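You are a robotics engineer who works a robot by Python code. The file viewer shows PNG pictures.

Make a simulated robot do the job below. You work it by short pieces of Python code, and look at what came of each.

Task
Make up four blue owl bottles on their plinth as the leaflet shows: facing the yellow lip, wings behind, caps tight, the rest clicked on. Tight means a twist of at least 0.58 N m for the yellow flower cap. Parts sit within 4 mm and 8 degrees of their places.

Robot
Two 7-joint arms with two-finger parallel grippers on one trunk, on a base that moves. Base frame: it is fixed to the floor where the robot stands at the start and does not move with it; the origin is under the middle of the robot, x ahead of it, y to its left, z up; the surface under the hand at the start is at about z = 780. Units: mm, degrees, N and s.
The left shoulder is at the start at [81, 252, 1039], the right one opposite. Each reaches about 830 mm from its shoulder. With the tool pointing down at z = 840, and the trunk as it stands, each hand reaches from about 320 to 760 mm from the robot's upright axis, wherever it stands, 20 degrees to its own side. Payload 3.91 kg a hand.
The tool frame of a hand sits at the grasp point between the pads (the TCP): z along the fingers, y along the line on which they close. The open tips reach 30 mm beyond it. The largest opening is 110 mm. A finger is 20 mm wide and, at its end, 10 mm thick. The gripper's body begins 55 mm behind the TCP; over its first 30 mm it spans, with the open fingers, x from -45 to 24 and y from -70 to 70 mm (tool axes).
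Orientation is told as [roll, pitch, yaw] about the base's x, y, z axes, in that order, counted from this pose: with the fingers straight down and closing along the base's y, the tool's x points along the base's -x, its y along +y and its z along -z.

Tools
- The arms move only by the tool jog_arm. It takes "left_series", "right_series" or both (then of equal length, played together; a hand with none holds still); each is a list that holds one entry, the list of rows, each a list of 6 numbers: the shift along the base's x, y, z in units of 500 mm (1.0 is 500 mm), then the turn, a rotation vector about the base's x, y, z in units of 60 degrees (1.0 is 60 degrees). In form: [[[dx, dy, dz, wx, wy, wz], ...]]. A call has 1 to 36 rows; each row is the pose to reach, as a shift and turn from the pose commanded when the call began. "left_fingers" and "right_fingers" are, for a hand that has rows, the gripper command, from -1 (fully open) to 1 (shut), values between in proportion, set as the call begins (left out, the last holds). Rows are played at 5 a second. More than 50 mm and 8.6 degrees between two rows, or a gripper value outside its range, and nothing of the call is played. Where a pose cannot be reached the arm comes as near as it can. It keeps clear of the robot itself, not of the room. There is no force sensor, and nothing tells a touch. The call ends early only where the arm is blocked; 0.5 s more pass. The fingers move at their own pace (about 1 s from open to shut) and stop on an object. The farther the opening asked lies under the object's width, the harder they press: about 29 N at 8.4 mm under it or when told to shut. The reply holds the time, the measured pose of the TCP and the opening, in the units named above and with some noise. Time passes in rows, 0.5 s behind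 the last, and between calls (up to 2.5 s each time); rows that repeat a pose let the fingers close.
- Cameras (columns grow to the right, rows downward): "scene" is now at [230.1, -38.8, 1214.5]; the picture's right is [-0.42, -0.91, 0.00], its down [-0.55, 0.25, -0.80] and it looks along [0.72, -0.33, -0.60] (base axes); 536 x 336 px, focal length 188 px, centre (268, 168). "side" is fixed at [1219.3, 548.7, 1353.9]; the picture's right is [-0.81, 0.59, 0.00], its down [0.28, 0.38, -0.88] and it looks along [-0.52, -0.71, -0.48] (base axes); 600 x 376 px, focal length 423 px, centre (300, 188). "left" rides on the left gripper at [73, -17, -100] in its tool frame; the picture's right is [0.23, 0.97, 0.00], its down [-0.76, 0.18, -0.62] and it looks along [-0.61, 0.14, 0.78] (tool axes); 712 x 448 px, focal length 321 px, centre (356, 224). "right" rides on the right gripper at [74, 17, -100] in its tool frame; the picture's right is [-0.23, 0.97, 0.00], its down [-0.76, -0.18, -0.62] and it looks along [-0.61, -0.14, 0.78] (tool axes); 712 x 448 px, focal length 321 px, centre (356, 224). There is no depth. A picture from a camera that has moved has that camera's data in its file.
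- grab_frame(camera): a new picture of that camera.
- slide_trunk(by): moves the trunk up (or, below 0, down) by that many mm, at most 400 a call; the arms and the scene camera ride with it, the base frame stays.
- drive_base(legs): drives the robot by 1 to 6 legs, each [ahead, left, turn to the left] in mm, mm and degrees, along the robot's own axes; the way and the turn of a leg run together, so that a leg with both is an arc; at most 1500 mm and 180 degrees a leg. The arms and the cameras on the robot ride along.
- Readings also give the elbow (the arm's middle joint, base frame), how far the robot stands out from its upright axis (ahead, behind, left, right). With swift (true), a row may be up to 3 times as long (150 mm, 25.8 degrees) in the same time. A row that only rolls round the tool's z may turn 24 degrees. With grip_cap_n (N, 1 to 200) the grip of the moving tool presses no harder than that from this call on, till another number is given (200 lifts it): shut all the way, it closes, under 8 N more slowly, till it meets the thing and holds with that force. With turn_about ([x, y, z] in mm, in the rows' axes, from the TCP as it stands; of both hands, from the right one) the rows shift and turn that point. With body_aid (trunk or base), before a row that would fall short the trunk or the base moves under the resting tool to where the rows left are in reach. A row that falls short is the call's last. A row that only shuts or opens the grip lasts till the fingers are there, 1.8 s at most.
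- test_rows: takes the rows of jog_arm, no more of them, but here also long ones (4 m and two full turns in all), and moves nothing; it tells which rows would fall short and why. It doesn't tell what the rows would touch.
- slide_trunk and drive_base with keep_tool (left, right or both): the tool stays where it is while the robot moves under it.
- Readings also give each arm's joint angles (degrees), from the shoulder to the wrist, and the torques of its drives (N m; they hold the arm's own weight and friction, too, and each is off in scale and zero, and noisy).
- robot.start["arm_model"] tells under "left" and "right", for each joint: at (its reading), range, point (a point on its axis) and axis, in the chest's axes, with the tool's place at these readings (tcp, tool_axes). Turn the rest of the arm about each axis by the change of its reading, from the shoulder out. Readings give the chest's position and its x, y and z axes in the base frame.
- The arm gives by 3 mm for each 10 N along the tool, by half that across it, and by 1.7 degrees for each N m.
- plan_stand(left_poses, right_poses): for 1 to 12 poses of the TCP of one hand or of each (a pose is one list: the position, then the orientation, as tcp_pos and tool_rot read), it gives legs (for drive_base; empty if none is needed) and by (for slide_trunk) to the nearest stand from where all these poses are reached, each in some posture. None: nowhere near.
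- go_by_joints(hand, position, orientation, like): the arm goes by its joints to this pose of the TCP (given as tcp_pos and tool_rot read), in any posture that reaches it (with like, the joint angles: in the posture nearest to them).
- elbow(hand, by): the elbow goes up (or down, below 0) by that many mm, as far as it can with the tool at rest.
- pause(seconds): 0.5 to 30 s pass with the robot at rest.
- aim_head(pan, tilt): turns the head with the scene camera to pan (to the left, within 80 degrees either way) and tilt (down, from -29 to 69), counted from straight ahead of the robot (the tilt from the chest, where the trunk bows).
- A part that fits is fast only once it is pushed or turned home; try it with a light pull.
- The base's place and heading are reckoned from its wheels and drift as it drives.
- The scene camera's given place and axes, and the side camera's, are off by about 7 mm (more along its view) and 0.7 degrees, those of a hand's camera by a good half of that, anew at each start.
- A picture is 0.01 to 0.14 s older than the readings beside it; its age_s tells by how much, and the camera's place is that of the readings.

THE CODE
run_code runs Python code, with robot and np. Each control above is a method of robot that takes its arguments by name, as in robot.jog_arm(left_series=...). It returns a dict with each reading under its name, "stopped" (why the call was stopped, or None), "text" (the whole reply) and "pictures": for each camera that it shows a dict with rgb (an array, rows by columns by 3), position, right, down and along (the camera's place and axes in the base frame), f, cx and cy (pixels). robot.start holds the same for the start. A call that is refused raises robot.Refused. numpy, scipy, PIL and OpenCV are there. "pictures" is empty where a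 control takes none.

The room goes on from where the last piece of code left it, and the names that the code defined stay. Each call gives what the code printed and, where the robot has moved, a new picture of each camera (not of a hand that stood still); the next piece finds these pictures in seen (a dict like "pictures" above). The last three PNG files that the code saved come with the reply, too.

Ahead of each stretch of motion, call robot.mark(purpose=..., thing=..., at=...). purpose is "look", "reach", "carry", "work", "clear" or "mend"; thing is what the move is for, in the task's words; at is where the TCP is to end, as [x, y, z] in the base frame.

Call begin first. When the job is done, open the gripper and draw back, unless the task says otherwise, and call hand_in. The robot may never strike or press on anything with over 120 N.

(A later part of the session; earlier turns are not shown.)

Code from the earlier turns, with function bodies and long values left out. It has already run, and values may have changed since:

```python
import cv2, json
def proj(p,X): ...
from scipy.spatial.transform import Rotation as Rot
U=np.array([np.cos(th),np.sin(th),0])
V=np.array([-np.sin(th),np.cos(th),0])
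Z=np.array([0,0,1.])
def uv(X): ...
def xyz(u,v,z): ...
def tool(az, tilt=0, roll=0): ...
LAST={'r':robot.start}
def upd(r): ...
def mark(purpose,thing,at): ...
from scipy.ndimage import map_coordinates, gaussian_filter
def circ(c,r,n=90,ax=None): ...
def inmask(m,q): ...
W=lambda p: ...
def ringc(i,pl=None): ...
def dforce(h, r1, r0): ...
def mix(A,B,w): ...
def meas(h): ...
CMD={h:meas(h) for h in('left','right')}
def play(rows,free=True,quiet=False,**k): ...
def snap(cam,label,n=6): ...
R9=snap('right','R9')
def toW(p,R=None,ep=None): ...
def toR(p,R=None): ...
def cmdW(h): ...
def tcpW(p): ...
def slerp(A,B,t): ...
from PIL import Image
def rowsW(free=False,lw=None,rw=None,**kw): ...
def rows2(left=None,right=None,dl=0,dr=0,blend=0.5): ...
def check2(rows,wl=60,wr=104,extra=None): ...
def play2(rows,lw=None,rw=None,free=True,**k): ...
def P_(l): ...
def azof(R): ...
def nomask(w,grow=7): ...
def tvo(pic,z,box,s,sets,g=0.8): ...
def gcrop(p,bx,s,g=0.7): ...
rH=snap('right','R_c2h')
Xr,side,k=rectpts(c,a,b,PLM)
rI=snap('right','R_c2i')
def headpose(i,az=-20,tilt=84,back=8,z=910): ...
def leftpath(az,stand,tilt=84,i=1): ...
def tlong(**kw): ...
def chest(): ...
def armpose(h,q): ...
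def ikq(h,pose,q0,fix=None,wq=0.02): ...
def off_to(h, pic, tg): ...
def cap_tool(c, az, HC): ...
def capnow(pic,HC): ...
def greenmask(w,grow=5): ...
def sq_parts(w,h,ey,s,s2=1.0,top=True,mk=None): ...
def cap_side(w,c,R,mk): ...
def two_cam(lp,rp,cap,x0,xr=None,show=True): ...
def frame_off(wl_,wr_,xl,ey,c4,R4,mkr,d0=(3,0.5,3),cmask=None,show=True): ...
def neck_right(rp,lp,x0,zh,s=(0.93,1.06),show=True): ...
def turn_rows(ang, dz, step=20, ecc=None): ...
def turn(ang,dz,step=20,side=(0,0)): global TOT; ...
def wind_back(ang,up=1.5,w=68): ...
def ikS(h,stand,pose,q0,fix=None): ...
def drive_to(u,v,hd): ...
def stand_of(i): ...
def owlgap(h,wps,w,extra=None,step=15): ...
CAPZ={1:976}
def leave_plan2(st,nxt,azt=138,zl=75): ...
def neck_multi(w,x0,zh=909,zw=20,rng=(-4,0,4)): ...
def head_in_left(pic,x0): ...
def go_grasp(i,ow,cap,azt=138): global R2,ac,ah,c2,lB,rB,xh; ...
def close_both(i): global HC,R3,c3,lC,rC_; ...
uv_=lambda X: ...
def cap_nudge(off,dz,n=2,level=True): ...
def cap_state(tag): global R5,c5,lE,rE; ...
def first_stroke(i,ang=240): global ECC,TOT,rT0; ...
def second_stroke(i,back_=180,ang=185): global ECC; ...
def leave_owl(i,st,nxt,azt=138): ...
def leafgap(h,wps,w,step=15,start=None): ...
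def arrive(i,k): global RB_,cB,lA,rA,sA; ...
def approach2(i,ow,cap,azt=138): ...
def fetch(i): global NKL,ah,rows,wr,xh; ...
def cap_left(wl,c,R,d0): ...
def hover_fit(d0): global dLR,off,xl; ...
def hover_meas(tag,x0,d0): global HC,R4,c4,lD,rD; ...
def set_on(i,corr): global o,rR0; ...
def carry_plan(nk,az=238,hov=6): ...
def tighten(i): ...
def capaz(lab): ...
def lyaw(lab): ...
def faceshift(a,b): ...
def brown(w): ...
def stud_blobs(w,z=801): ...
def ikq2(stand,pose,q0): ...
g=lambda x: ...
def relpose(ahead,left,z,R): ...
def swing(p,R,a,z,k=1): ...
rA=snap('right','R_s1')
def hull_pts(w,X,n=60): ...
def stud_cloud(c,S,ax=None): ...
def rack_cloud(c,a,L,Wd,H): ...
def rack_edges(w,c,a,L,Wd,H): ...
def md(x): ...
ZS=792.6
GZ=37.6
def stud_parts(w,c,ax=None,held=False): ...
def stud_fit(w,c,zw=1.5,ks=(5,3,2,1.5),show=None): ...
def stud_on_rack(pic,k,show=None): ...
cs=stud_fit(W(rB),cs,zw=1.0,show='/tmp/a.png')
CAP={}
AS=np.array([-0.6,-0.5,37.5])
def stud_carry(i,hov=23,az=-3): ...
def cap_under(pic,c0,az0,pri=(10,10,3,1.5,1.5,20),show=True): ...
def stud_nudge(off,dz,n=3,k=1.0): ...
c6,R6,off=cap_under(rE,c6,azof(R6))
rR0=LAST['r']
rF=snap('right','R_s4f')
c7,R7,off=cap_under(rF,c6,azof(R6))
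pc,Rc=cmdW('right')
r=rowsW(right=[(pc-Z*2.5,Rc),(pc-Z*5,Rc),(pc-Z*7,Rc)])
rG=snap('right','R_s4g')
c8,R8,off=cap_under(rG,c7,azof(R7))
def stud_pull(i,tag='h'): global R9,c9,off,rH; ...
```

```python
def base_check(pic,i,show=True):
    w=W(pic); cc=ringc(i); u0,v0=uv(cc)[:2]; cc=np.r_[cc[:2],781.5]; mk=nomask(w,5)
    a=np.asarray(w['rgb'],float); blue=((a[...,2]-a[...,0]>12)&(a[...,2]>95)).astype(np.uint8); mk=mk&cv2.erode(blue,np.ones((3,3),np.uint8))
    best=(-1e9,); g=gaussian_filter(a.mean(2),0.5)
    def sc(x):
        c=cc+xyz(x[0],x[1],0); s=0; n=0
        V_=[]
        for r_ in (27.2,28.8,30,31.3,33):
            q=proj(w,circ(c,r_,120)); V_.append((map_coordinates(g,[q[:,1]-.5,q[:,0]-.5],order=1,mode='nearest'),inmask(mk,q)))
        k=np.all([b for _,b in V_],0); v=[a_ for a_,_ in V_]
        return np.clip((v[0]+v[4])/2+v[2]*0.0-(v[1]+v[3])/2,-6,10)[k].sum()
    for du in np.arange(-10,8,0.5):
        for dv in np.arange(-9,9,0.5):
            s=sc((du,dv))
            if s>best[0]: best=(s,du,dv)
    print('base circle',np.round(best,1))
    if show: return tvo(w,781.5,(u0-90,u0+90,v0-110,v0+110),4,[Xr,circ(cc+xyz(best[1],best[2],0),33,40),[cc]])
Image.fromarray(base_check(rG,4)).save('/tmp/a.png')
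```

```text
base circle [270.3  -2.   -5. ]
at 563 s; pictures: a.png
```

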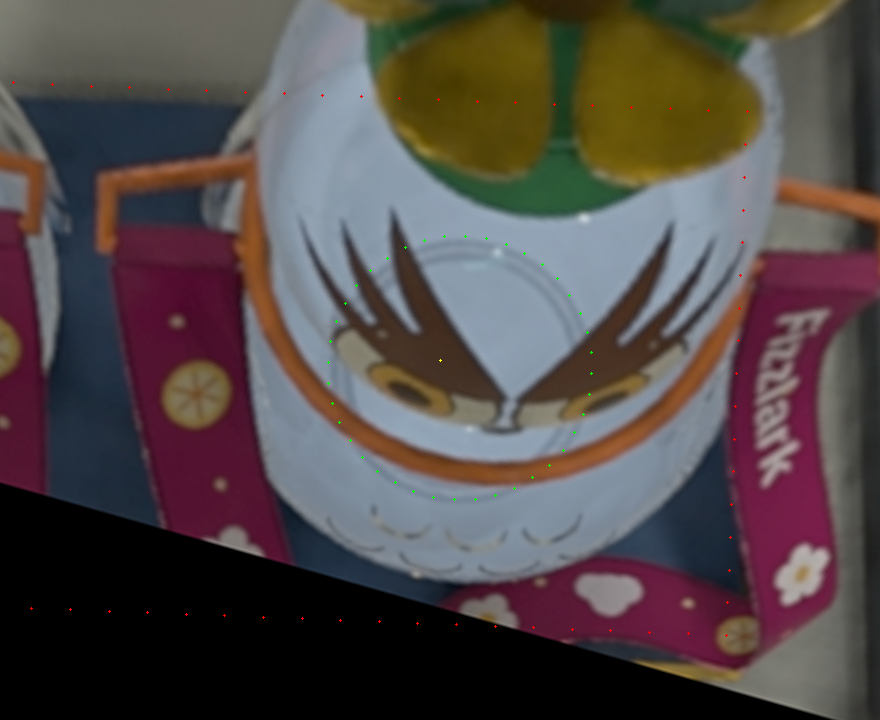

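```python
def stud_setdown(i,du,dv):
    global rI
    pc,Rc=cmdW('right'); d=xyz(du,dv,0)
    mark('carry','owl bottle %d: set back down in its ring'%i,toR(pc+d-Z*4.3))
    r=rowsW(right=[(pc+d*0.9-Z*1.5,Rc),(pc+d-Z*4.3,Rc)]); print(dforce('right',r,rR0))
    rI=snap('right','R_s%di'%i); Image.fromarray(base_check(rI,i)).save('/tmp/a.png')
stud_setdown(4,-0.8,1.8); CAPZ[4]=977
def to_stud(k,hov=22):
    p0,R0=cmdW('right'); R1=tool(2); tp=xyz(*STUDN[k],ZS+GZ+hov)
    P=lambda f,z:np.r_[(p0+(tp-p0)*f)[:2],z]; f4=max(0.25,(p0@V+150)/(p0@V-tp@V))
    return [(p0+Z*28,R0,12),(P(0.1,1040),R0),(P(f4,1025),slerp(R0,R1,0.5)),(tp+Z*45+(p0-tp)*0.06,R1),(tp,R1,22)]
STUDN={k:(889-1.22*(4-k),-673.3+46.1*(4-k)) for k in (1,2,3,4)}
wr=to_stud(3); check2(rows2(None,wr),92,20); owlgap('right',wr,20)
```

```text
right at [ 657.6  -27.  1000.9] lag [0.4 0.2 0.7] [ 0.2 -0.2 -0. ] w 15.3 q [3, 137, 56, 131, 128, -74, 105] tq [7.46, 3.29, 3.71, -3.65, 0.01, -0.33, 0.03]
[ 0.9  1.7 -4.2 -0.4  0.2  0. ]
base circle [262.9  -3.5  -2.5]
22 rows; hand-hand [265, 266, 269, 294, 336, 379, 423, 464, 505, 545, 586, 627, 668, 709, 750, 792, 833, 868, 884, 897, 908, 910]
every row is in reach
right to owls [0, 0, 0, 8, 16, 24, 29, 42, 67, 97, 123, 140, 161, 185, 212, 240, 264, 287, 313, 340, 367, 396, 425, 453, 472, 482, 490, 498, 503]
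at 563 s; pictures: scene, right, side, a.png
```

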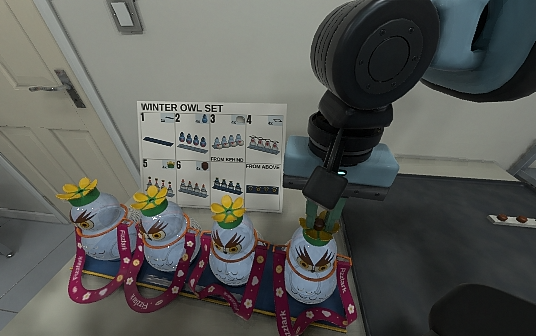

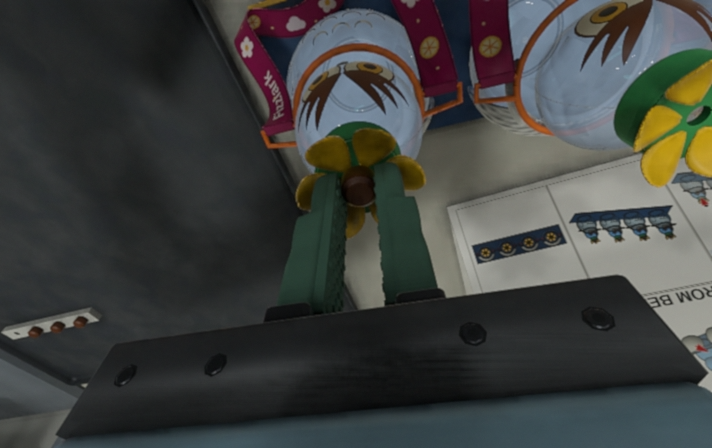

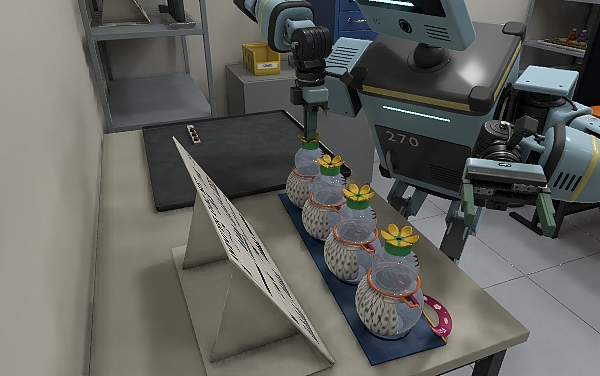

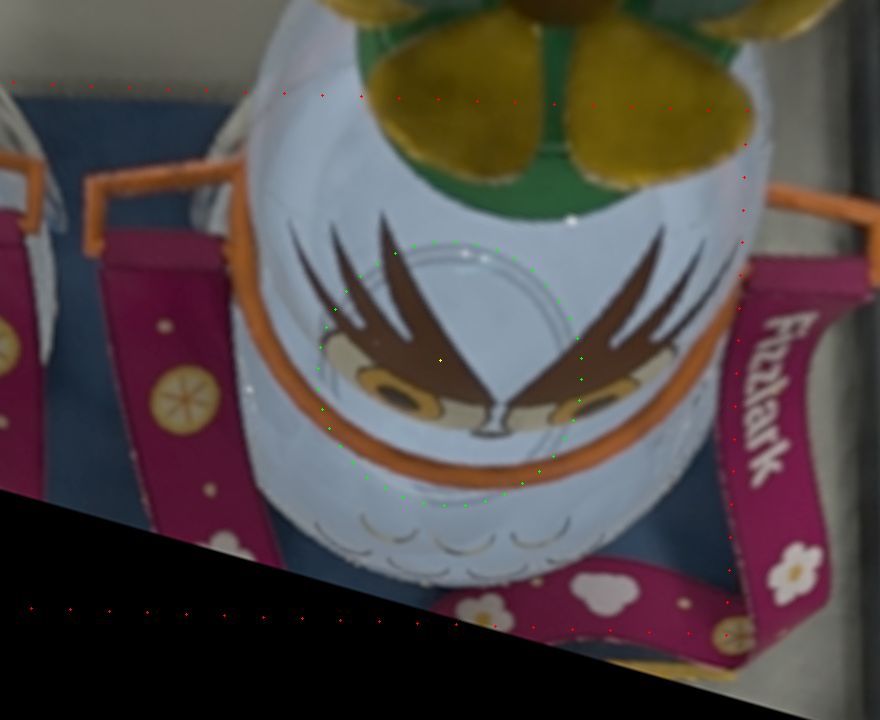

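```python
def leave_to_stud(i,k):
    global rA,cs
    pc,Rc=cmdW('right')
    mark('clear','brown stud on owl bottle %d: let go'%i,toR(pc+Z*10))
    r=rowsW(right=[(pc,Rc),(pc+Z*6,Rc),(pc+Z*16,Rc)],rw=20.5)
    snap('right','R_s%dj'%i)
    wr=to_stud(k); wr[0]=(pc+Z*30,Rc,20); rows=rows2(None,wr); t=robot.test_rows(**rows)['text']; print(t); assert 'every row' in t
    mark('reach','brown stud for the next owl bottle',toR(wr[-1][0]))
    r=play2(rows,rw=32)
    rA=snap('right','R_t%da'%k); cs=stud_on_rack(rA,k)
    Image.fromarray(gcrop(P_('R_s%dj'%i),(255,0,470,245),4,0.7)).save('/tmp/b.png')
leave_to_stud(4,3)
```

```text
right at [ 657.4  -27.8 1015.3] lag [ 0.2 -0.6 -0.9] [ 0.2 -0.1 -0. ] w 20.4 q [4, 137, 56, 129, 130, -76, 104] tq [9.55, 3.29, 4.93, -4.69, 0.2, -0.5, 0.05]
every row is in reach
  right at [ 871.4 -638.8  851.1] lag [ 0.1 -0.2 -1.1] [-0.2  0.  -0.1] w 32.5 q [-44, 74, 84, 61, 84, -94, -14] tq [-0.2, 3.34, 6.42, 2.11, -0.03, -0.39, 0.14]
fit n 51 med 0.24 inl 0.88
stud 3 [ 887.2 -627.6  792.6]
at 572 s; pictures: scene, right, side, b.png
```

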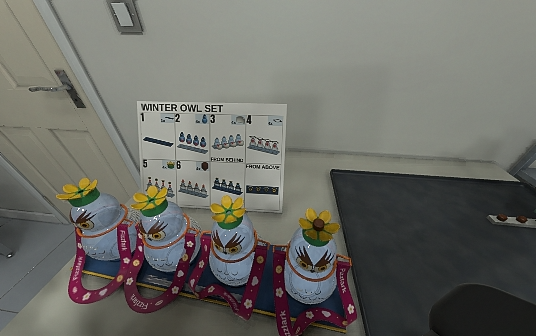

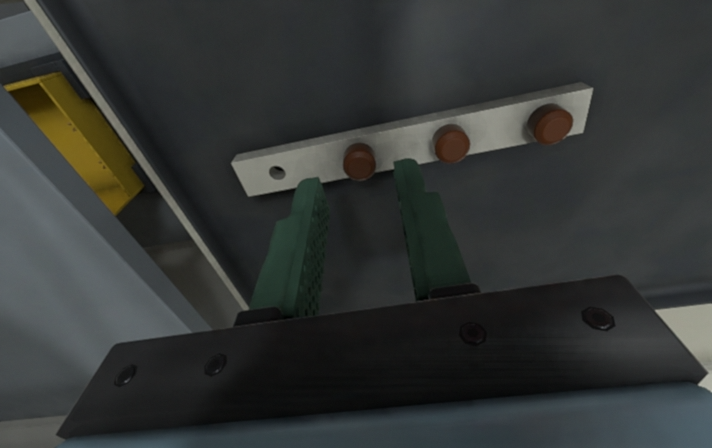

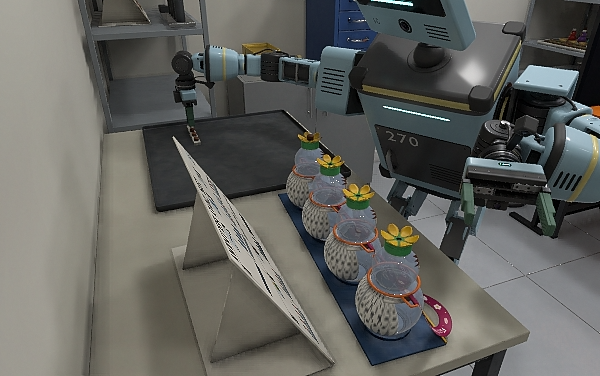

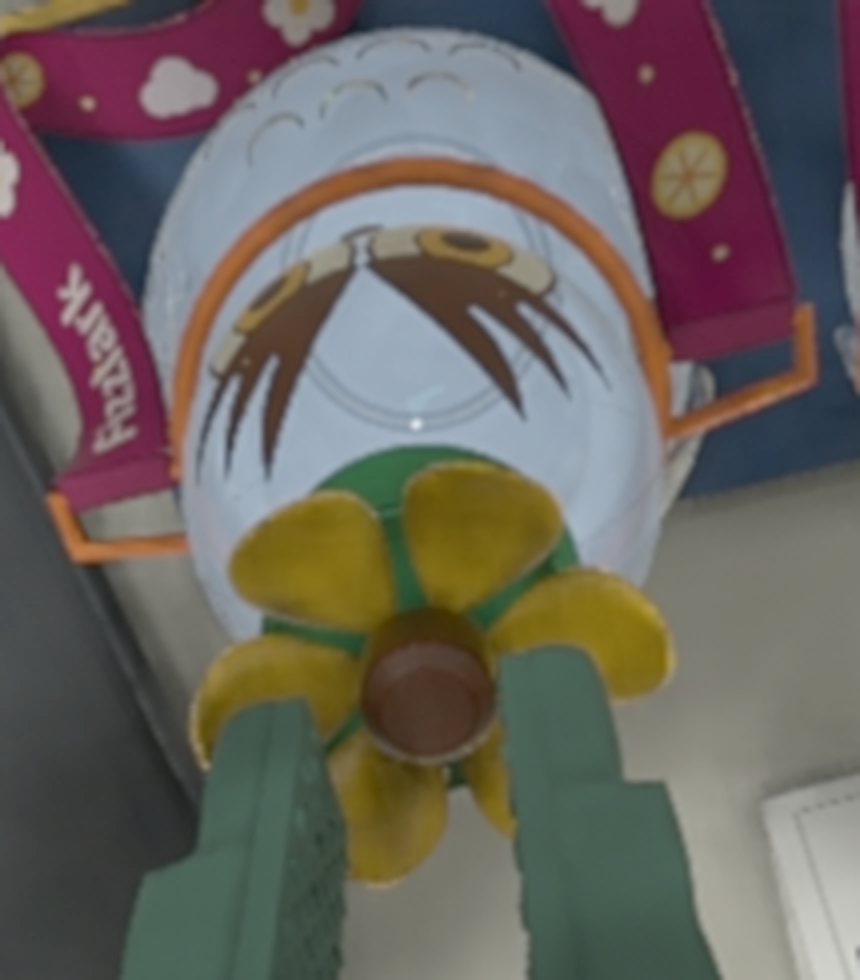

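```python
FO=np.array([3.0,-2.5,0])   # offset of this epoch's cap readings from the earlier ones
for i in (1,2,3): CAP[i]=(CAP[i][0]+xyz(*FO)*0.6,CAP[i][1])
for i in (3,2):
    wr=stud_carry(i); rows=rows2(None,wr); print(i,len(rows['right_series'][0]),robot.test_rows(**rows)['text'][:400])
print(LAST['r']['right_elbow'],uv(toW(np.array(LAST['r']['right_elbow']))))
```

```text
3 26 right hand would fall short: row 14, 15, 16, 17, 18, 19, 20, 21, 23, 24, 25, 26 (row 14: joint 1, 6 at its end (1 is at the shoulder); short by 40.0 mm and 0.0 degrees; another posture of the arm reaches the last pose; with body_aid the robot looks for a place from which the rows are in reach)
2 29 right hand would fall short: row 14, 15, 16, 22, 23, 24, 25, 26, 27, 28, 29 (row 14: joint 1, 6 at its end (1 is at the shoulder); short by 34.0 mm and 0.0 degrees; another posture of the arm reaches the last pose; with body_aid the robot looks for a place from which the rows are in reach)
[406.2, -678.2, 1023.3] [ 591.9 -534.9 1023.3]
at 572 s; pictures: scene, side
```

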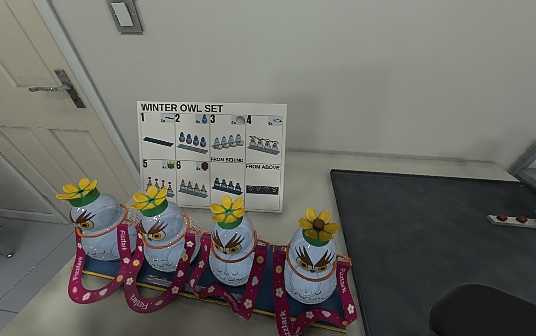

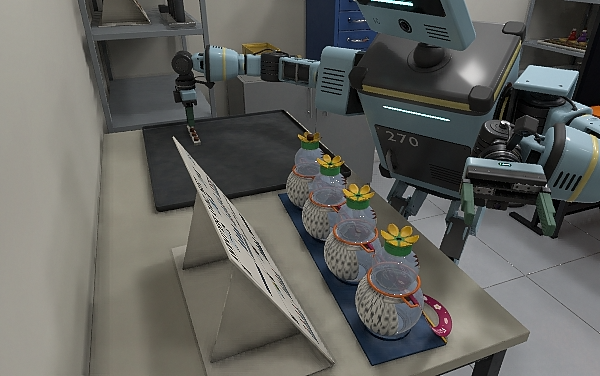

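```python
def stud_carry2(i,z1,f1,z2,hov=23,az=-3,du=0,start=None):
    p0,R0=start or cmdW('right'); R1=tool(az); c=CAP[i][0].copy(); c[2]=945; tp=c+Z*(17.8+hov)-R1@AS
    P=lambda f,z,d=0:np.r_[(p0+(tp-p0)*f+U*d)[:2],z]; D=np.linalg.norm((tp-p0)[:2])
    return [(p0+Z*16,R0,8),(p0+Z*45,R0,25),(P(f1,z1,du*0.5),slerp(R0,R1,0.3)),(P(0.5,z2,du),slerp(R0,R1,0.7)),(P(1-45/D,1045),R1),(tp,R1,18)]
for z1,f1,z2,du in ((1030,0.03,1050,0),(1060,0.05,1080,0),(1100,0.08,1100,0),(1030,0.05,1050,-80),(1030,0.05,1050,80),(1080,0.05,1080,-100),(900,0.2,1000,0),(900,0.25,950,60)):
    s=''
    for i in (3,2):
        rows=rows2(None,stud_carry2(i,z1,f1,z2,du=du)); s+=' | %d rows '%len(rows['right_series'][0])+robot.test_rows(**rows)['text'][:110]
    print(z1,f1,z2,du,s)
```

```text
1030 0.03 1050 0  | 28 rows right hand would fall short: row 7, 8, 9, 10, 11, 12, 13, 14, 15, 16, 17, 18, 19, 20, 21, 22, 23, 24, 25, 26,  | 31 rows right hand would fall short: row 7, 8, 9, 10, 11, 12, 13, 14, 15, 16, 17, 18, 19, 20, 21, 22, 23, 24, 25, 26, 
1060 0.05 1080 0  | 28 rows right hand would fall short: row 7, 8, 9, 10, 11, 12, 13, 14, 15, 16, 17, 18, 19, 20, 21, 22, 23, 24, 25, 26,  | 31 rows right hand would fall short: row 7, 8, 9, 10, 11, 12, 13, 14, 15, 16, 17, 18, 19, 20, 21, 22, 23, 24, 25, 26, 
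1100 0.08 1100 0  | 29 rows right hand would fall short: row 8, 9, 10, 11, 12, 13, 14, 15, 16, 17, 18, 19, 20, 21, 22, 23, 24, 25, 26, 27, | 32 rows right hand would fall short: row 8, 9, 10, 11, 12, 13, 14, 15, 16, 17, 18, 19, 20, 21, 22, 23, 24, 25, 26, 27,
1030 0.05 1050 -80  | 28 rows right hand would fall short: row 8, 9, 10, 11, 12, 13, 14, 15, 16, 17, 18, 19, 20, 21, 22, 23, 24, 25, 26, 27, | 31 rows right hand would fall short: row 8, 9, 10, 11, 12, 13, 14, 15, 16, 17, 18, 19, 20, 21, 22, 23, 24, 25, 26, 27,
1030 0.05 1050 80  | 28 rows right hand would fall short: row 7, 8, 9, 10, 11, 12, 13, 14, 15, 16, 17, 18, 19, 20, 21, 22, 23, 24, 25, 26,  | 31 rows right hand would fall short: row 7, 8, 9, 10, 11, 12, 13, 14, 15, 16, 17, 18, 19, 20, 21, 22, 23, 24, 25, 26, 
1080 0.05 1080 -100  | 29 rows right hand would fall short: row 8, 9, 10, 11, 12, 13, 14, 15, 16, 17, 18, 19, 20, 21, 22, 23, 24, 25, 26, 27, | 32 rows right hand would fall short: row 8, 9, 10, 11, 12, 13, 14, 15, 16, 17, 18, 19, 20, 21, 22, 23, 24, 25, 26, 27,
900 0.2 1000 0  | 26 rows right hand would fall short: row 23, 24, 25, 26 (row 23: joint 2 at its end (1 is at the shoulder); short by 1 | 29 rows right hand would fall short: row 22, 23, 24, 25, 26, 27, 28, 29 (row 22: joint 2 at its end (1 is at the shoul
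900 0.25 950 60  | 26 rows right hand would fall short: row 23, 24, 25, 26 (row 23: joint 2 at its end (1 is at the shoulder); short by 1 | 29 rows right hand would fall short: row 22, 23, 24, 25, 26, 27, 28, 29 (row 22: joint 2 at its end (1 is at the shoul
at 572 s; pictures: scene, side
```

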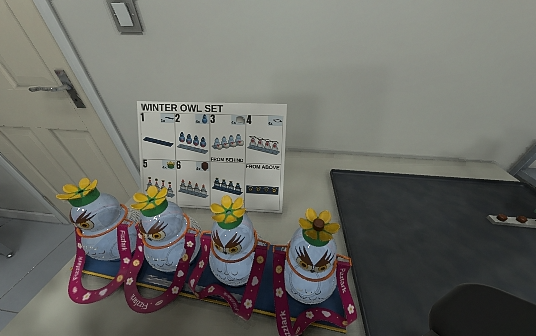

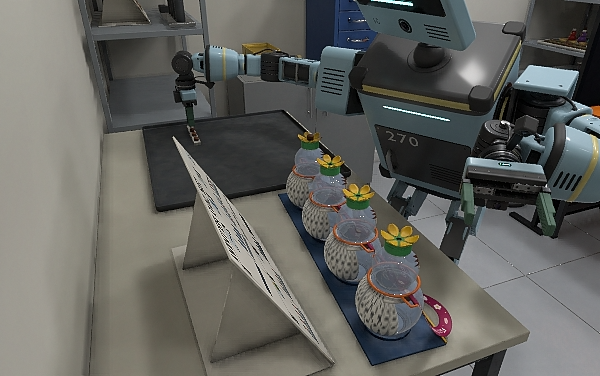

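```python
q=np.array(LAST['r']['right_joint angles']); pose_=toW(*armpose('right',q)[:2]); e0=armpose('right',q)[2][3][2]
for q1 in range(-44,140,12):
    q,e=ikq('right',pose_,q,fix=(0,q1),wq=0.005); el=armpose('right',q)[2][3]; print(np.round(q).astype(int).tolist(),round(e,1),uv(toW(el)),round(el[2]-e0))
```

```text
[-44, 74, 84, 61, 84, -94, -14] 0.0 [ 593.2 -534.9 1023.9] -1
[-32, 74, 79, 61, 78, -97, -14] 0.0 [ 595.2 -532.8 1008.1] -16
[-20, 73, 73, 61, 72, -101, -15] 0.0 [ 598.8 -529.1  991.8] -33
[-8, 72, 69, 61, 65, -105, -17] 0.0 [ 604.2 -523.4  975. ] -50
[4, 70, 65, 61, 57, -109, -19] 0.0 [ 612.  -515.2  957.7] -67
[16, 68, 62, 61, 47, -113, -23] 0.0 [ 622.8 -503.8  940.7] -84
[28, 65, 61, 61, 36, -117, -27] 0.0 [ 637.1 -488.6  924.9] -100
[40, 63, 61, 61, 22, -120, -34] 0.0 [ 655.2 -469.4  912.5] -112
[52, 59, 62, 61, 6, -122, -42] 0.0 [ 676.7 -446.7  905.6] -119
[64, 56, 65, 61, -11, -121, -51] 0.0 [ 700.4 -421.5  906.7] -118
[76, 53, 69, 61, -28, -119, -60] 0.0 [ 724.4 -396.1  917.2] -107
[88, 51, 73, 61, -45, -114, -67] 0.0 [ 746.2 -372.8  937.6] -87
[100, 49, 79, 61, -61, -107, -73] 0.0 [ 763.7 -354.1  966.8] -58
[112, 48, 84, 61, -76, -99, -76] 0.0 [ 774.9 -342.1 1002.5] -22
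[124, 47, 90, 61, -90, -90, -77] 0.0 [ 778.6 -338.1 1041.6] 17
[136, 48, 96, 61, -105, -81, -76] 0.0 [ 774.4 -342.4 1080.6] 56
at 572 s; pictures: none, as the robot has not moved
```

```python
def stud_carry3(i,z1,v1,u1,hov=23,az=-3,start=None):
    p0,R0=start or cmdW('right'); R1=tool(az); c=CAP[i][0].copy(); c[2]=945; tp=c+Z*(17.8+hov)-R1@AS
    q=xyz(u1,v1,z1); m=xyz(u1+(tp@U-u1)*0.65,-130,1035); D=np.linalg.norm((tp-m)[:2])
    return [(p0+Z*16,R0,8),(np.r_[p0[:2],max(z1,p0[2]+20)],R0,20),(q,slerp(R0,R1,0.4)),(m,slerp(R0,R1,0.8)),(np.r_[(tp+(m-tp)*45/D)[:2],1048],R1),(tp,R1,18)]
for z1,v1,u1 in ((862,-400,840),(862,-330,820),(862,-400,900),(862,-330,900),(862,-400,760),(862,-450,700),(880,-330,950)):
    s=''
    for i in (3,2):
        rows=rows2(None,stud_carry3(i,z1,v1,u1)); s+=' | %d rows '%len(rows['right_series'][0])+robot.test_rows(**rows)['text'][:130]
    print(z1,v1,u1,s)
```

```text
862 -400 840  | 26 rows right hand would fall short: row 23, 24, 25, 26 (row 23: joint 2 at its end (1 is at the shoulder); short by 21.0 mm and 0.0 degre | 29 rows right hand would fall short: row 22, 23, 24, 25, 26, 27, 28, 29 (row 22: joint 2 at its end (1 is at the shoulder); short by 15.0 
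862 -330 820  | 26 rows right hand would fall short: row 23, 24, 25, 26 (row 23: joint 2 at its end (1 is at the shoulder); short by 21.0 mm and 0.0 degre | 29 rows right hand would fall short: row 22, 23, 24, 25, 26, 27, 28, 29 (row 22: joint 2 at its end (1 is at the shoulder); short by 12.0 
862 -400 900  | 26 rows right hand would fall short: row 23, 24, 25, 26 (row 23: joint 2 at its end (1 is at the shoulder); short by 21.0 mm and 0.0 degre | 29 rows right hand would fall short: row 22, 23, 24, 25, 26, 27, 28, 29 (row 22: joint 2 at its end (1 is at the shoulder); short by 11.0 
862 -330 900  | 26 rows right hand would fall short: row 23, 24, 25, 26 (row 23: joint 2 at its end (1 is at the shoulder); short by 20.0 mm and 0.0 degre | 29 rows right hand would fall short: row 22, 23, 24, 25, 26, 27, 28, 29 (row 22: joint 2 at its end (1 is at the shoulder); short by 7.0 m
862 -400 760  | 26 rows right hand would fall short: row 23, 24, 25, 26 (row 23: joint 2 at its end (1 is at the shoulder); short by 22.0 mm and 0.0 degre | 29 rows right hand would fall short: row 22, 23, 24, 25, 26, 27, 28, 29 (row 22: joint 2 at its end (1 is at the shoulder); short by 13.0 
862 -450 700  | 27 rows right hand would fall short: row 23, 24, 25, 26, 27 (row 23: joint 2 at its end (1 is at the shoulder); short by 3.0 mm and 0.0 de | 30 rows right hand would fall short: row 23, 24, 25, 26, 27, 28, 29, 30 (row 23: joint 2 at its end (1 is at the shoulder); short by 20.0 
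880 -330 950  | 27 rows right hand would fall short: row 24, 25, 26, 27 (row 24: joint 2 at its end (1 is at the shoulder); short by 19.0 mm and 0.0 degre | 30 rows right hand would fall short: row 23, 24, 25, 26, 27, 28, 29, 30 (row 23: joint 2 at its end (1 is at the shoulder); short by 11.0
at 572 s; pictures: scene, side
```

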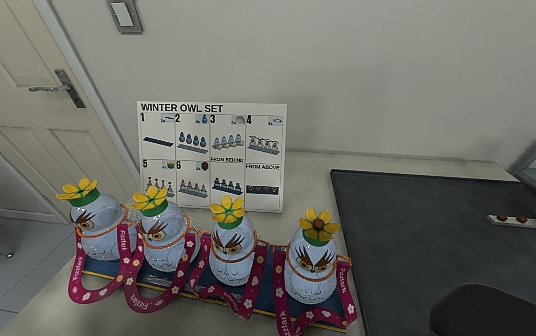

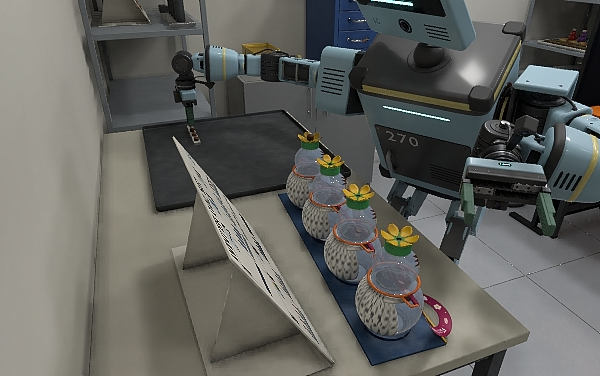

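```python
import inspect
print(robot.start['arm_model']['right'])
print(LAST['r']['text'])
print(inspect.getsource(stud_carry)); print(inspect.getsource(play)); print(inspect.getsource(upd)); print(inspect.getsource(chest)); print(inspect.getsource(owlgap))
s=robot.grab_frame(camera='side')['pictures']['side']['rgb']; Image.fromarray(np.asarray(s,np.uint8)).resize((1200,752)).save('/tmp/a.png')
s=robot.grab_frame(camera='right')['pictures']['right']['rgb']; Image.fromarray(np.asarray(s,np.uint8)).save('/tmp/b.png')
s=robot.grab_frame(camera='scene')['pictures']['scene']['rgb']; Image.fromarray(np.asarray(s,np.uint8)).resize((1072,672)).save('/tmp/c.png')
```

```text
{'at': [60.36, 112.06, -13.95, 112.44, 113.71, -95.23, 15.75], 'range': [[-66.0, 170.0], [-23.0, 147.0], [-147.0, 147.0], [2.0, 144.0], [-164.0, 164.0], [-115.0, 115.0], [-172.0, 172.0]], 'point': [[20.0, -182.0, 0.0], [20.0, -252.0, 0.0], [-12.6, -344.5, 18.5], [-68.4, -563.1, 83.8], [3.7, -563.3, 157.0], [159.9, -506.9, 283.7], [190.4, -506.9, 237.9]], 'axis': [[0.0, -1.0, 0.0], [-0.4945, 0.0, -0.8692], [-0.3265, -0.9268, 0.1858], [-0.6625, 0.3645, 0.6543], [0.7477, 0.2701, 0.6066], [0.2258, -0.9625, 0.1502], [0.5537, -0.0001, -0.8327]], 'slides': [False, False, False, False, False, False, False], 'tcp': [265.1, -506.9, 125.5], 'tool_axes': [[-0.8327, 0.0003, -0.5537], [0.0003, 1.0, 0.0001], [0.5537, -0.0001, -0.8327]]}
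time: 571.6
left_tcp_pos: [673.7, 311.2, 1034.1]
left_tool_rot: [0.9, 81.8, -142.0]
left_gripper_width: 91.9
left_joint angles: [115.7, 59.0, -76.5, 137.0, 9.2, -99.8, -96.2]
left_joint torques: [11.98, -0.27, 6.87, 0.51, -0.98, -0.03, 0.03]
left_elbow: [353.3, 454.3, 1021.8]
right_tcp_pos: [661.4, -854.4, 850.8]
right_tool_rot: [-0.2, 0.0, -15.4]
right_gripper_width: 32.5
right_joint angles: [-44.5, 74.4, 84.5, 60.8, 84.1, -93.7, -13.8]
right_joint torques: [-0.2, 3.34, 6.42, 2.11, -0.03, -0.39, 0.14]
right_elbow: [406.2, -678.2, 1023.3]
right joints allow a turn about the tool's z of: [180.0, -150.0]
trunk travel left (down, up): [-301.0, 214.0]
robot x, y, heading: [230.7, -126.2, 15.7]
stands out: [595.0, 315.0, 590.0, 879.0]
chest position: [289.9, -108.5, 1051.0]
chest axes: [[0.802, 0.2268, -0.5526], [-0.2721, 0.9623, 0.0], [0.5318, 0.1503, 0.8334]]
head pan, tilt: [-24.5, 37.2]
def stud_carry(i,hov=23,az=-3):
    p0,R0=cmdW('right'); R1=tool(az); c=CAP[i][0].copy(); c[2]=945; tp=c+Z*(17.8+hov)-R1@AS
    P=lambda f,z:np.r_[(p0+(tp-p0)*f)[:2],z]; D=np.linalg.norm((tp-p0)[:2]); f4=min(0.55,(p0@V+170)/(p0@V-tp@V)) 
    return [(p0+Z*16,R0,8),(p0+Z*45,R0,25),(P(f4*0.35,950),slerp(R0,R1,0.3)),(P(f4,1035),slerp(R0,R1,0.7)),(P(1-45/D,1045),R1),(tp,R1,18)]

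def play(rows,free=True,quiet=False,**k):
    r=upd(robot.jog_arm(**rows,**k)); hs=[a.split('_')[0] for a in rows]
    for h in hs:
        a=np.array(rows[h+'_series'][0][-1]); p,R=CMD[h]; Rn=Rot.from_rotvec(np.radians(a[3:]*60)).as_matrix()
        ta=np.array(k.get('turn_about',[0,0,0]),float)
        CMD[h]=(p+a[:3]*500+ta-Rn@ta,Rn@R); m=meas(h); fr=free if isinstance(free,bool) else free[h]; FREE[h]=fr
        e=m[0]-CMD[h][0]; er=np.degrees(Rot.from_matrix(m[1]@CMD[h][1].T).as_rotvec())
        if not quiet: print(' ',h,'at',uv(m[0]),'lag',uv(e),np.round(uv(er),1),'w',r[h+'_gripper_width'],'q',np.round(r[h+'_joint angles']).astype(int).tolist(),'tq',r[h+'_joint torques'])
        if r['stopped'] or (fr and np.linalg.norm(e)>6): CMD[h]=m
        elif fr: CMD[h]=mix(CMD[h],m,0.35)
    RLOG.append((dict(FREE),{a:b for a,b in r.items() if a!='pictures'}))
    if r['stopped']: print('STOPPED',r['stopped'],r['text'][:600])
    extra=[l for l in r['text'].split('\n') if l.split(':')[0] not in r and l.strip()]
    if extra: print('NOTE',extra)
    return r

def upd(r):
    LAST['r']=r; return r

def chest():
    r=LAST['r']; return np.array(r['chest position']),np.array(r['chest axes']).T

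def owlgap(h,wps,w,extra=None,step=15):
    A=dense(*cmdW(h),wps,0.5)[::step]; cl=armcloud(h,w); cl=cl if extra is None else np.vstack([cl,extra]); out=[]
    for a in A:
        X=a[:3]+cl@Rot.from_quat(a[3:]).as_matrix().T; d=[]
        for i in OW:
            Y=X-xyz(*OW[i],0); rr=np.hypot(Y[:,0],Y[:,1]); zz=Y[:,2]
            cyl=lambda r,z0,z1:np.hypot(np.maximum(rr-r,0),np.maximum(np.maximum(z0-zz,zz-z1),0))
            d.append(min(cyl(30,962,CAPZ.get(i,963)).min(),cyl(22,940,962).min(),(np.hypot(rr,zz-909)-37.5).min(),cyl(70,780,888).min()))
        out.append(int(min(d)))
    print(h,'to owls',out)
at 572 s; pictures: a.png, b.png, c.png
```

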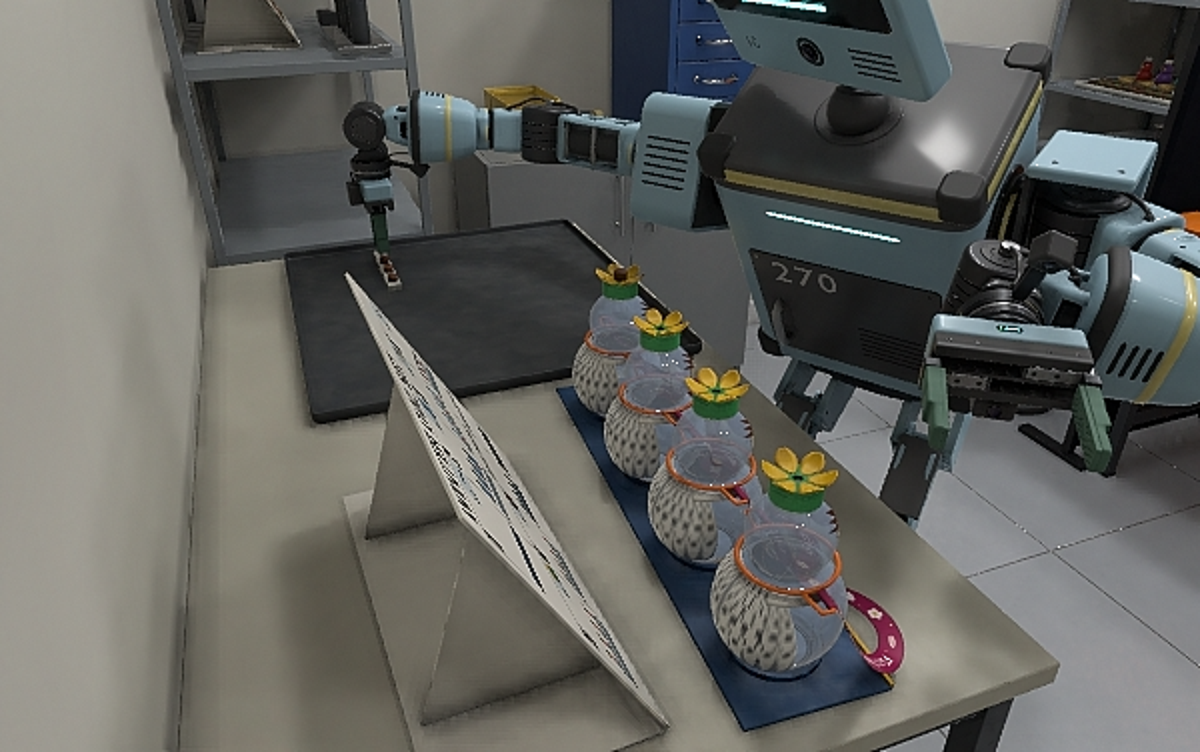

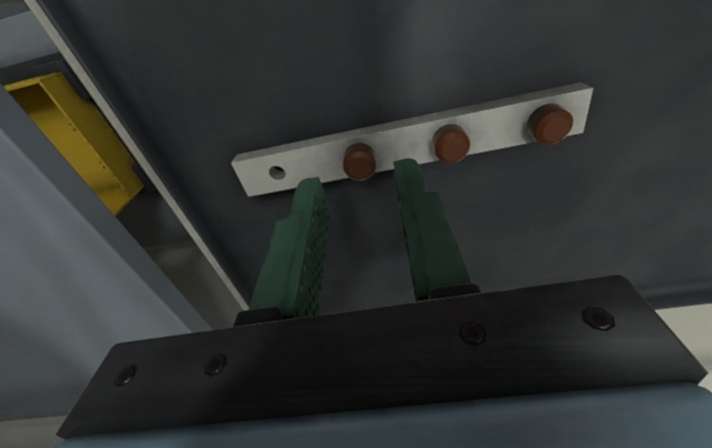

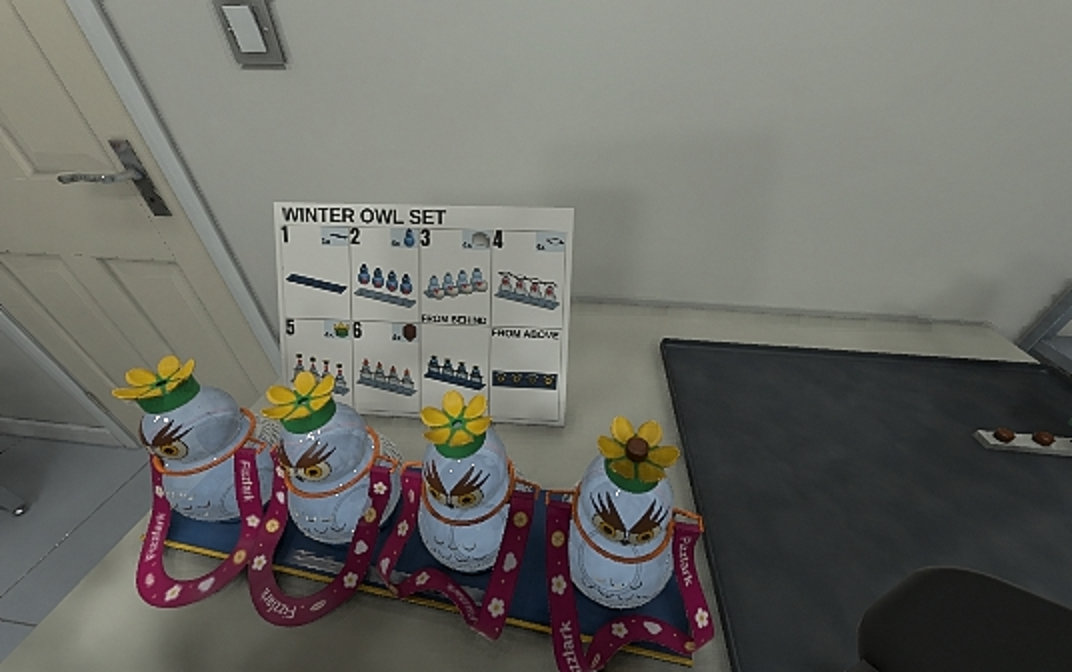

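```python
mark('reach','brown stud for owl bottle 3',toR(cs+Z*GZ))
p0,R0=CMD['right']
r=upd(robot.elbow(hand='right',by=-80)); print(r['text'])
CMD['right']=mix((p0,R0),meas('right'),0.35)
rA=snap('right','R_t3b'); cs2=stud_on_rack(rA,3); print(uv(cs),uv(cs2))
gp,gR=off_to('right',rA,(cs2+Z*GZ,tool(2)))
print(uv(gp),uv(cmdW('right')[0]))
```

```text
time: 573.8
left_tcp_pos: [673.6, 311.2, 1034.2]
left_tool_rot: [0.9, 81.8, -142.0]
left_gripper_width: 91.9
left_joint angles: [115.9, 58.9, -76.4, 137.0, 9.4, -99.9, -96.3]
left_joint torques: [11.34, 0.32, 6.57, 0.54, -1.05, -0.04, 0.01]
left_elbow: [353.3, 454.3, 1021.8]
right_tcp_pos: [661.3, -854.4, 850.7]
right_tool_rot: [-0.1, -0.1, -15.4]
right_gripper_width: 32.5
right_joint angles: [10.6, 69.1, 63.7, 60.7, 51.6, -111.1, -21.0]
right_joint torques: [0.3, 19.92, 4.38, 6.57, 0.19, -0.24, 0.03]
right_elbow: [438.1, -658.8, 946.1]
trunk travel left (down, up): [-301.0, 214.0]
robot x, y, heading: [230.7, -126.2, 15.7]
stands out: [595.0, 316.0, 590.0, 879.0]
chest position: [290.0, -108.4, 1050.3]
chest axes: [[0.8016, 0.2267, -0.5532], [-0.2721, 0.9623, 0.0], [0.5324, 0.1506, 0.833]]
head pan, tilt: [-24.5, 37.2]
fit n 51 med 0.25 inl 0.92
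stud 3 [ 887.7 -627.6  792.7]
[ 887.2 -627.6  792.6] [ 887.7 -627.6  792.7]
[ 887.7 -627.5  830.6] [ 887.8 -627.3  851.5]
at 574 s; pictures: scene, side
```

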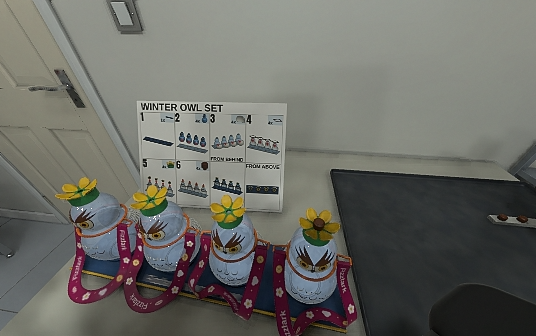

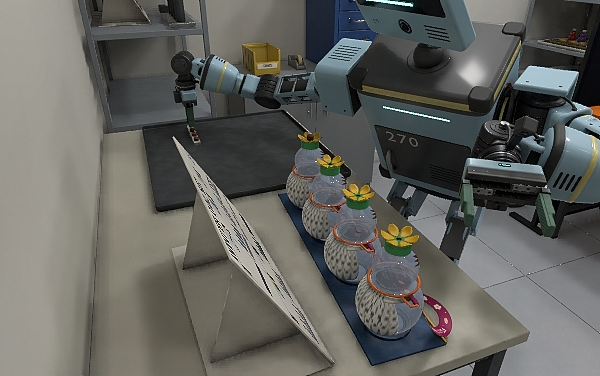

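```python
cs=cs2
for (z1,v1,u1) in [(875,-380,860),(875,-420,860),(890,-380,840),(900,-400,820),(875,-330,800)]:
    wr=[(gp,gR,12)]+stud_carry3(3,z1,v1,u1,start=(gp,gR))
    rows=rows2(None,wr); n=len(rows['right_series'][0])
    t=robot.test_rows(**rows)['text'] if n<=36 else tlong(right=wr)
    print((z1,v1,u1),n,t[:400])
```

```text
(875, -380, 860) 29 right hand would fall short: row 26, 27, 28, 29 (row 26: joint 2 at its end (1 is at the shoulder); short by 20.0 mm and 0.0 degrees; another posture of the arm reaches the last pose; with body_aid the robot looks for a place from which the rows are in reach)
(875, -420, 860) 28 right hand would fall short: row 25, 26, 27, 28 (row 25: joint 2 at its end (1 is at the shoulder); short by 18.0 mm and 0.0 degrees; another posture of the arm reaches the last pose; with body_aid the robot looks for a place from which the rows are in reach)
(890, -380, 840) 29 right hand would fall short: row 26, 27, 28, 29 (row 26: joint 2 at its end (1 is at the shoulder); short by 19.0 mm and 0.0 degrees; another posture of the arm reaches the last pose; with body_aid the robot looks for a place from which the rows are in reach)
(900, -400, 820) 29 right hand would fall short: row 26, 27, 28, 29 (row 26: joint 2 at its end (1 is at the shoulder); short by 18.0 mm and 0.0 degrees; another posture of the arm reaches the last pose; with body_aid the robot looks for a place from which the rows are in reach)
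(875, -330, 800) 29 right hand would fall short: row 26, 27, 28, 29 (row 26: joint 2 at its end (1 is at the shoulder); short by 20.0 mm and 0.0 degrees; another posture of the arm reaches the last pose; with body_aid the robot looks for a place from which the rows are in reach)
at 574 s; pictures: scene, side
```

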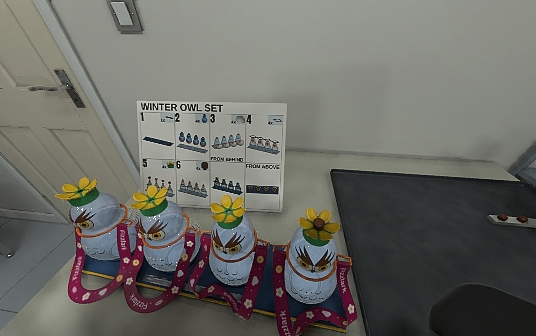

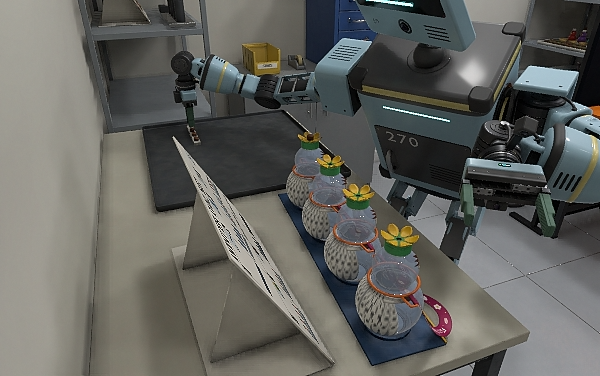

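```python
def lean(R,az,t):
    # fingers lean by t toward the azimuth az (table frame)
    d=xyz(np.cos(np.radians(az)),np.sin(np.radians(az)),0); ax=np.cross(-Z,d)
    return Rot.from_rotvec(ax*np.radians(t)).as_matrix()@R
def stud_carry4(i,z1,v1,u1,t,la,hov=23,az=-3,start=None,mu=None,mz=1035,t2=0.5):
    p0,R0=start or cmdW('right'); R1=tool(az); c=CAP[i][0].copy(); c[2]=945; tp=c+Z*(17.8+hov)-R1@AS
    q=xyz(u1,v1,z1); m=xyz(mu or (u1+(tp@U-u1)*0.65),-130,mz); D=np.linalg.norm((tp-m)[:2])
    return [(p0+Z*16,R0,8),(p0+Z*40,R0,25),(q,lean(slerp(R0,R1,0.4),la,t)),(m,lean(slerp(R0,R1,0.8),la+20,t*t2)),(np.r_[(tp+(m-tp)*45/D)[:2],1048],R1),(tp,R1,18)]
def trial(wr):
    rows=rows2(None,wr); n=len(rows['right_series'][0])
    t=robot.test_rows(**rows)['text'] if n<=36 else 'long'
    return n,t
for t in (15,30):
  for la in (-45,0):
    for (z1,v1,u1) in [(875,-380,860),(900,-400,820),(875,-330,900),(920,-330,800)]:
        wr=[(gp,gR,12)]+stud_carry4(3,z1,v1,u1,t,la,start=(gp,gR))
        n,tx=trial(wr); print(t,la,(z1,v1,u1),n,tx[:130])
```

```text
15 -45 (875, -380, 860) 28 right hand would fall short: row 25, 26, 27, 28 (row 25: joint 2 at its end (1 is at the shoulder); short by 19.0 mm and 0.0 degre
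15 -45 (900, -400, 820) 28 right hand would fall short: row 25, 26, 27, 28 (row 25: joint 2 at its end (1 is at the shoulder); short by 21.0 mm and 0.0 degre
15 -45 (875, -330, 900) 29 right hand would fall short: row 26, 27, 28, 29 (row 26: joint 2 at its end (1 is at the shoulder); short by 21.0 mm and 0.0 degre
15 -45 (920, -330, 800) 28 right hand would fall short: row 25, 26, 27, 28 (row 25: joint 2 at its end (1 is at the shoulder); short by 21.0 mm and 0.0 degre
15 0 (875, -380, 860) 28 right hand would fall short: row 25, 26, 27, 28 (row 25: joint 2 at its end (1 is at the shoulder); short by 19.0 mm and 0.0 degre
15 0 (900, -400, 820) 28 right hand would fall short: row 25, 26, 27, 28 (row 25: joint 2 at its end (1 is at the shoulder); short by 21.0 mm and 0.0 degre
15 0 (875, -330, 900) 29 right hand would fall short: row 26, 27, 28, 29 (row 26: joint 2 at its end (1 is at the shoulder); short by 20.0 mm and 0.0 degre
15 0 (920, -330, 800) 28 right hand would fall short: row 25, 26, 27, 28 (row 25: joint 2 at its end (1 is at the shoulder); short by 20.0 mm and 0.0 degre
30 -45 (875, -380, 860) 28 right hand would fall short: row 25, 26, 27, 28 (row 25: joint 2 at its end (1 is at the shoulder); short by 21.0 mm and 1.0 degre
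30 -45 (900, -400, 820) 28 right hand would fall short: row 16, 17, 18, 19, 20, 21, 22, 23, 24, 25, 26, 27, 28 (row 16: joint 1, 6 at its end (1 is at the sh
30 -45 (875, -330, 900) 29 every row is in reach
30 -45 (920, -330, 800) 28 right hand would fall short: row 16, 17, 18, 19, 20, 21, 22, 23, 24, 25, 26, 27, 28 (row 16: joint 1, 4, 6 at its end (1 is at the
30 0 (875, -380, 860) 28 right hand would fall short: row 25, 26, 27, 28 (row 25: joint 2 at its end (1 is at the shoulder); short by 19.0 mm and 1.0 degre
30 0 (900, -400, 820) 28 right hand would fall short: row 25, 26, 27, 28 (row 25: joint 2 at its end (1 is at the shoulder); short by 21.0 mm and 1.0 degre
30 0 (875, -330, 900) 29 right hand would fall short: row 26, 27, 28, 29 (row 26: joint 2 at its end (1 is at the shoulder); short by 20.0 mm and 1.0 degre
30 0 (920, -330, 800) 28 right hand would fall short: row 15, 16, 17, 25, 26, 27, 28 (row 15: joint 4 at its end (1 is at the shoulder); short by 23.0 mm a
at 574 s; pictures: scene, side
```

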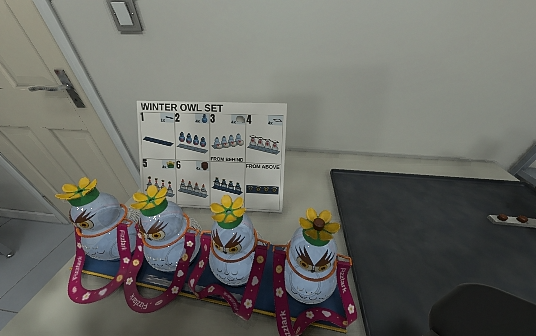

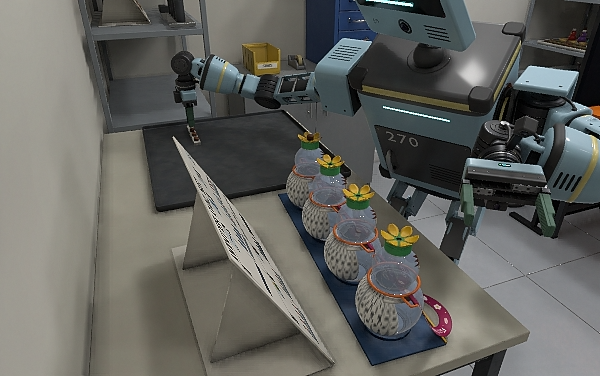

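```python
mark('reach','brown stud for owl bottle 3',toR(gp))
r=play2(rows2(None,[(gp,gR,12)]))
rB=snap('right','R_t3c'); w=W(rB); c2=stud_fit(w,cs,show='/tmp/a.png'); p,Rt=tcpW(rB); print(uv(c2),np.round(Rt.T@(c2-p),1))
```

```text
right at [ 872.8 -638.3  830.9] lag [1.6 0.5 0.3] [-0.1 -0.  -0.2] w 32.5 q [11, 68, 61, 60, 52, -108, -21] tq [1.35, 19.97, 4.83, 6.22, 0.16, -0.32, 0.12]
fit n 51 med 0.24 inl 0.92
[ 887.4 -627.6  792.8] [ 1.5 -0.4 38.1]
at 575 s; pictures: scene, right, side, a.png
```

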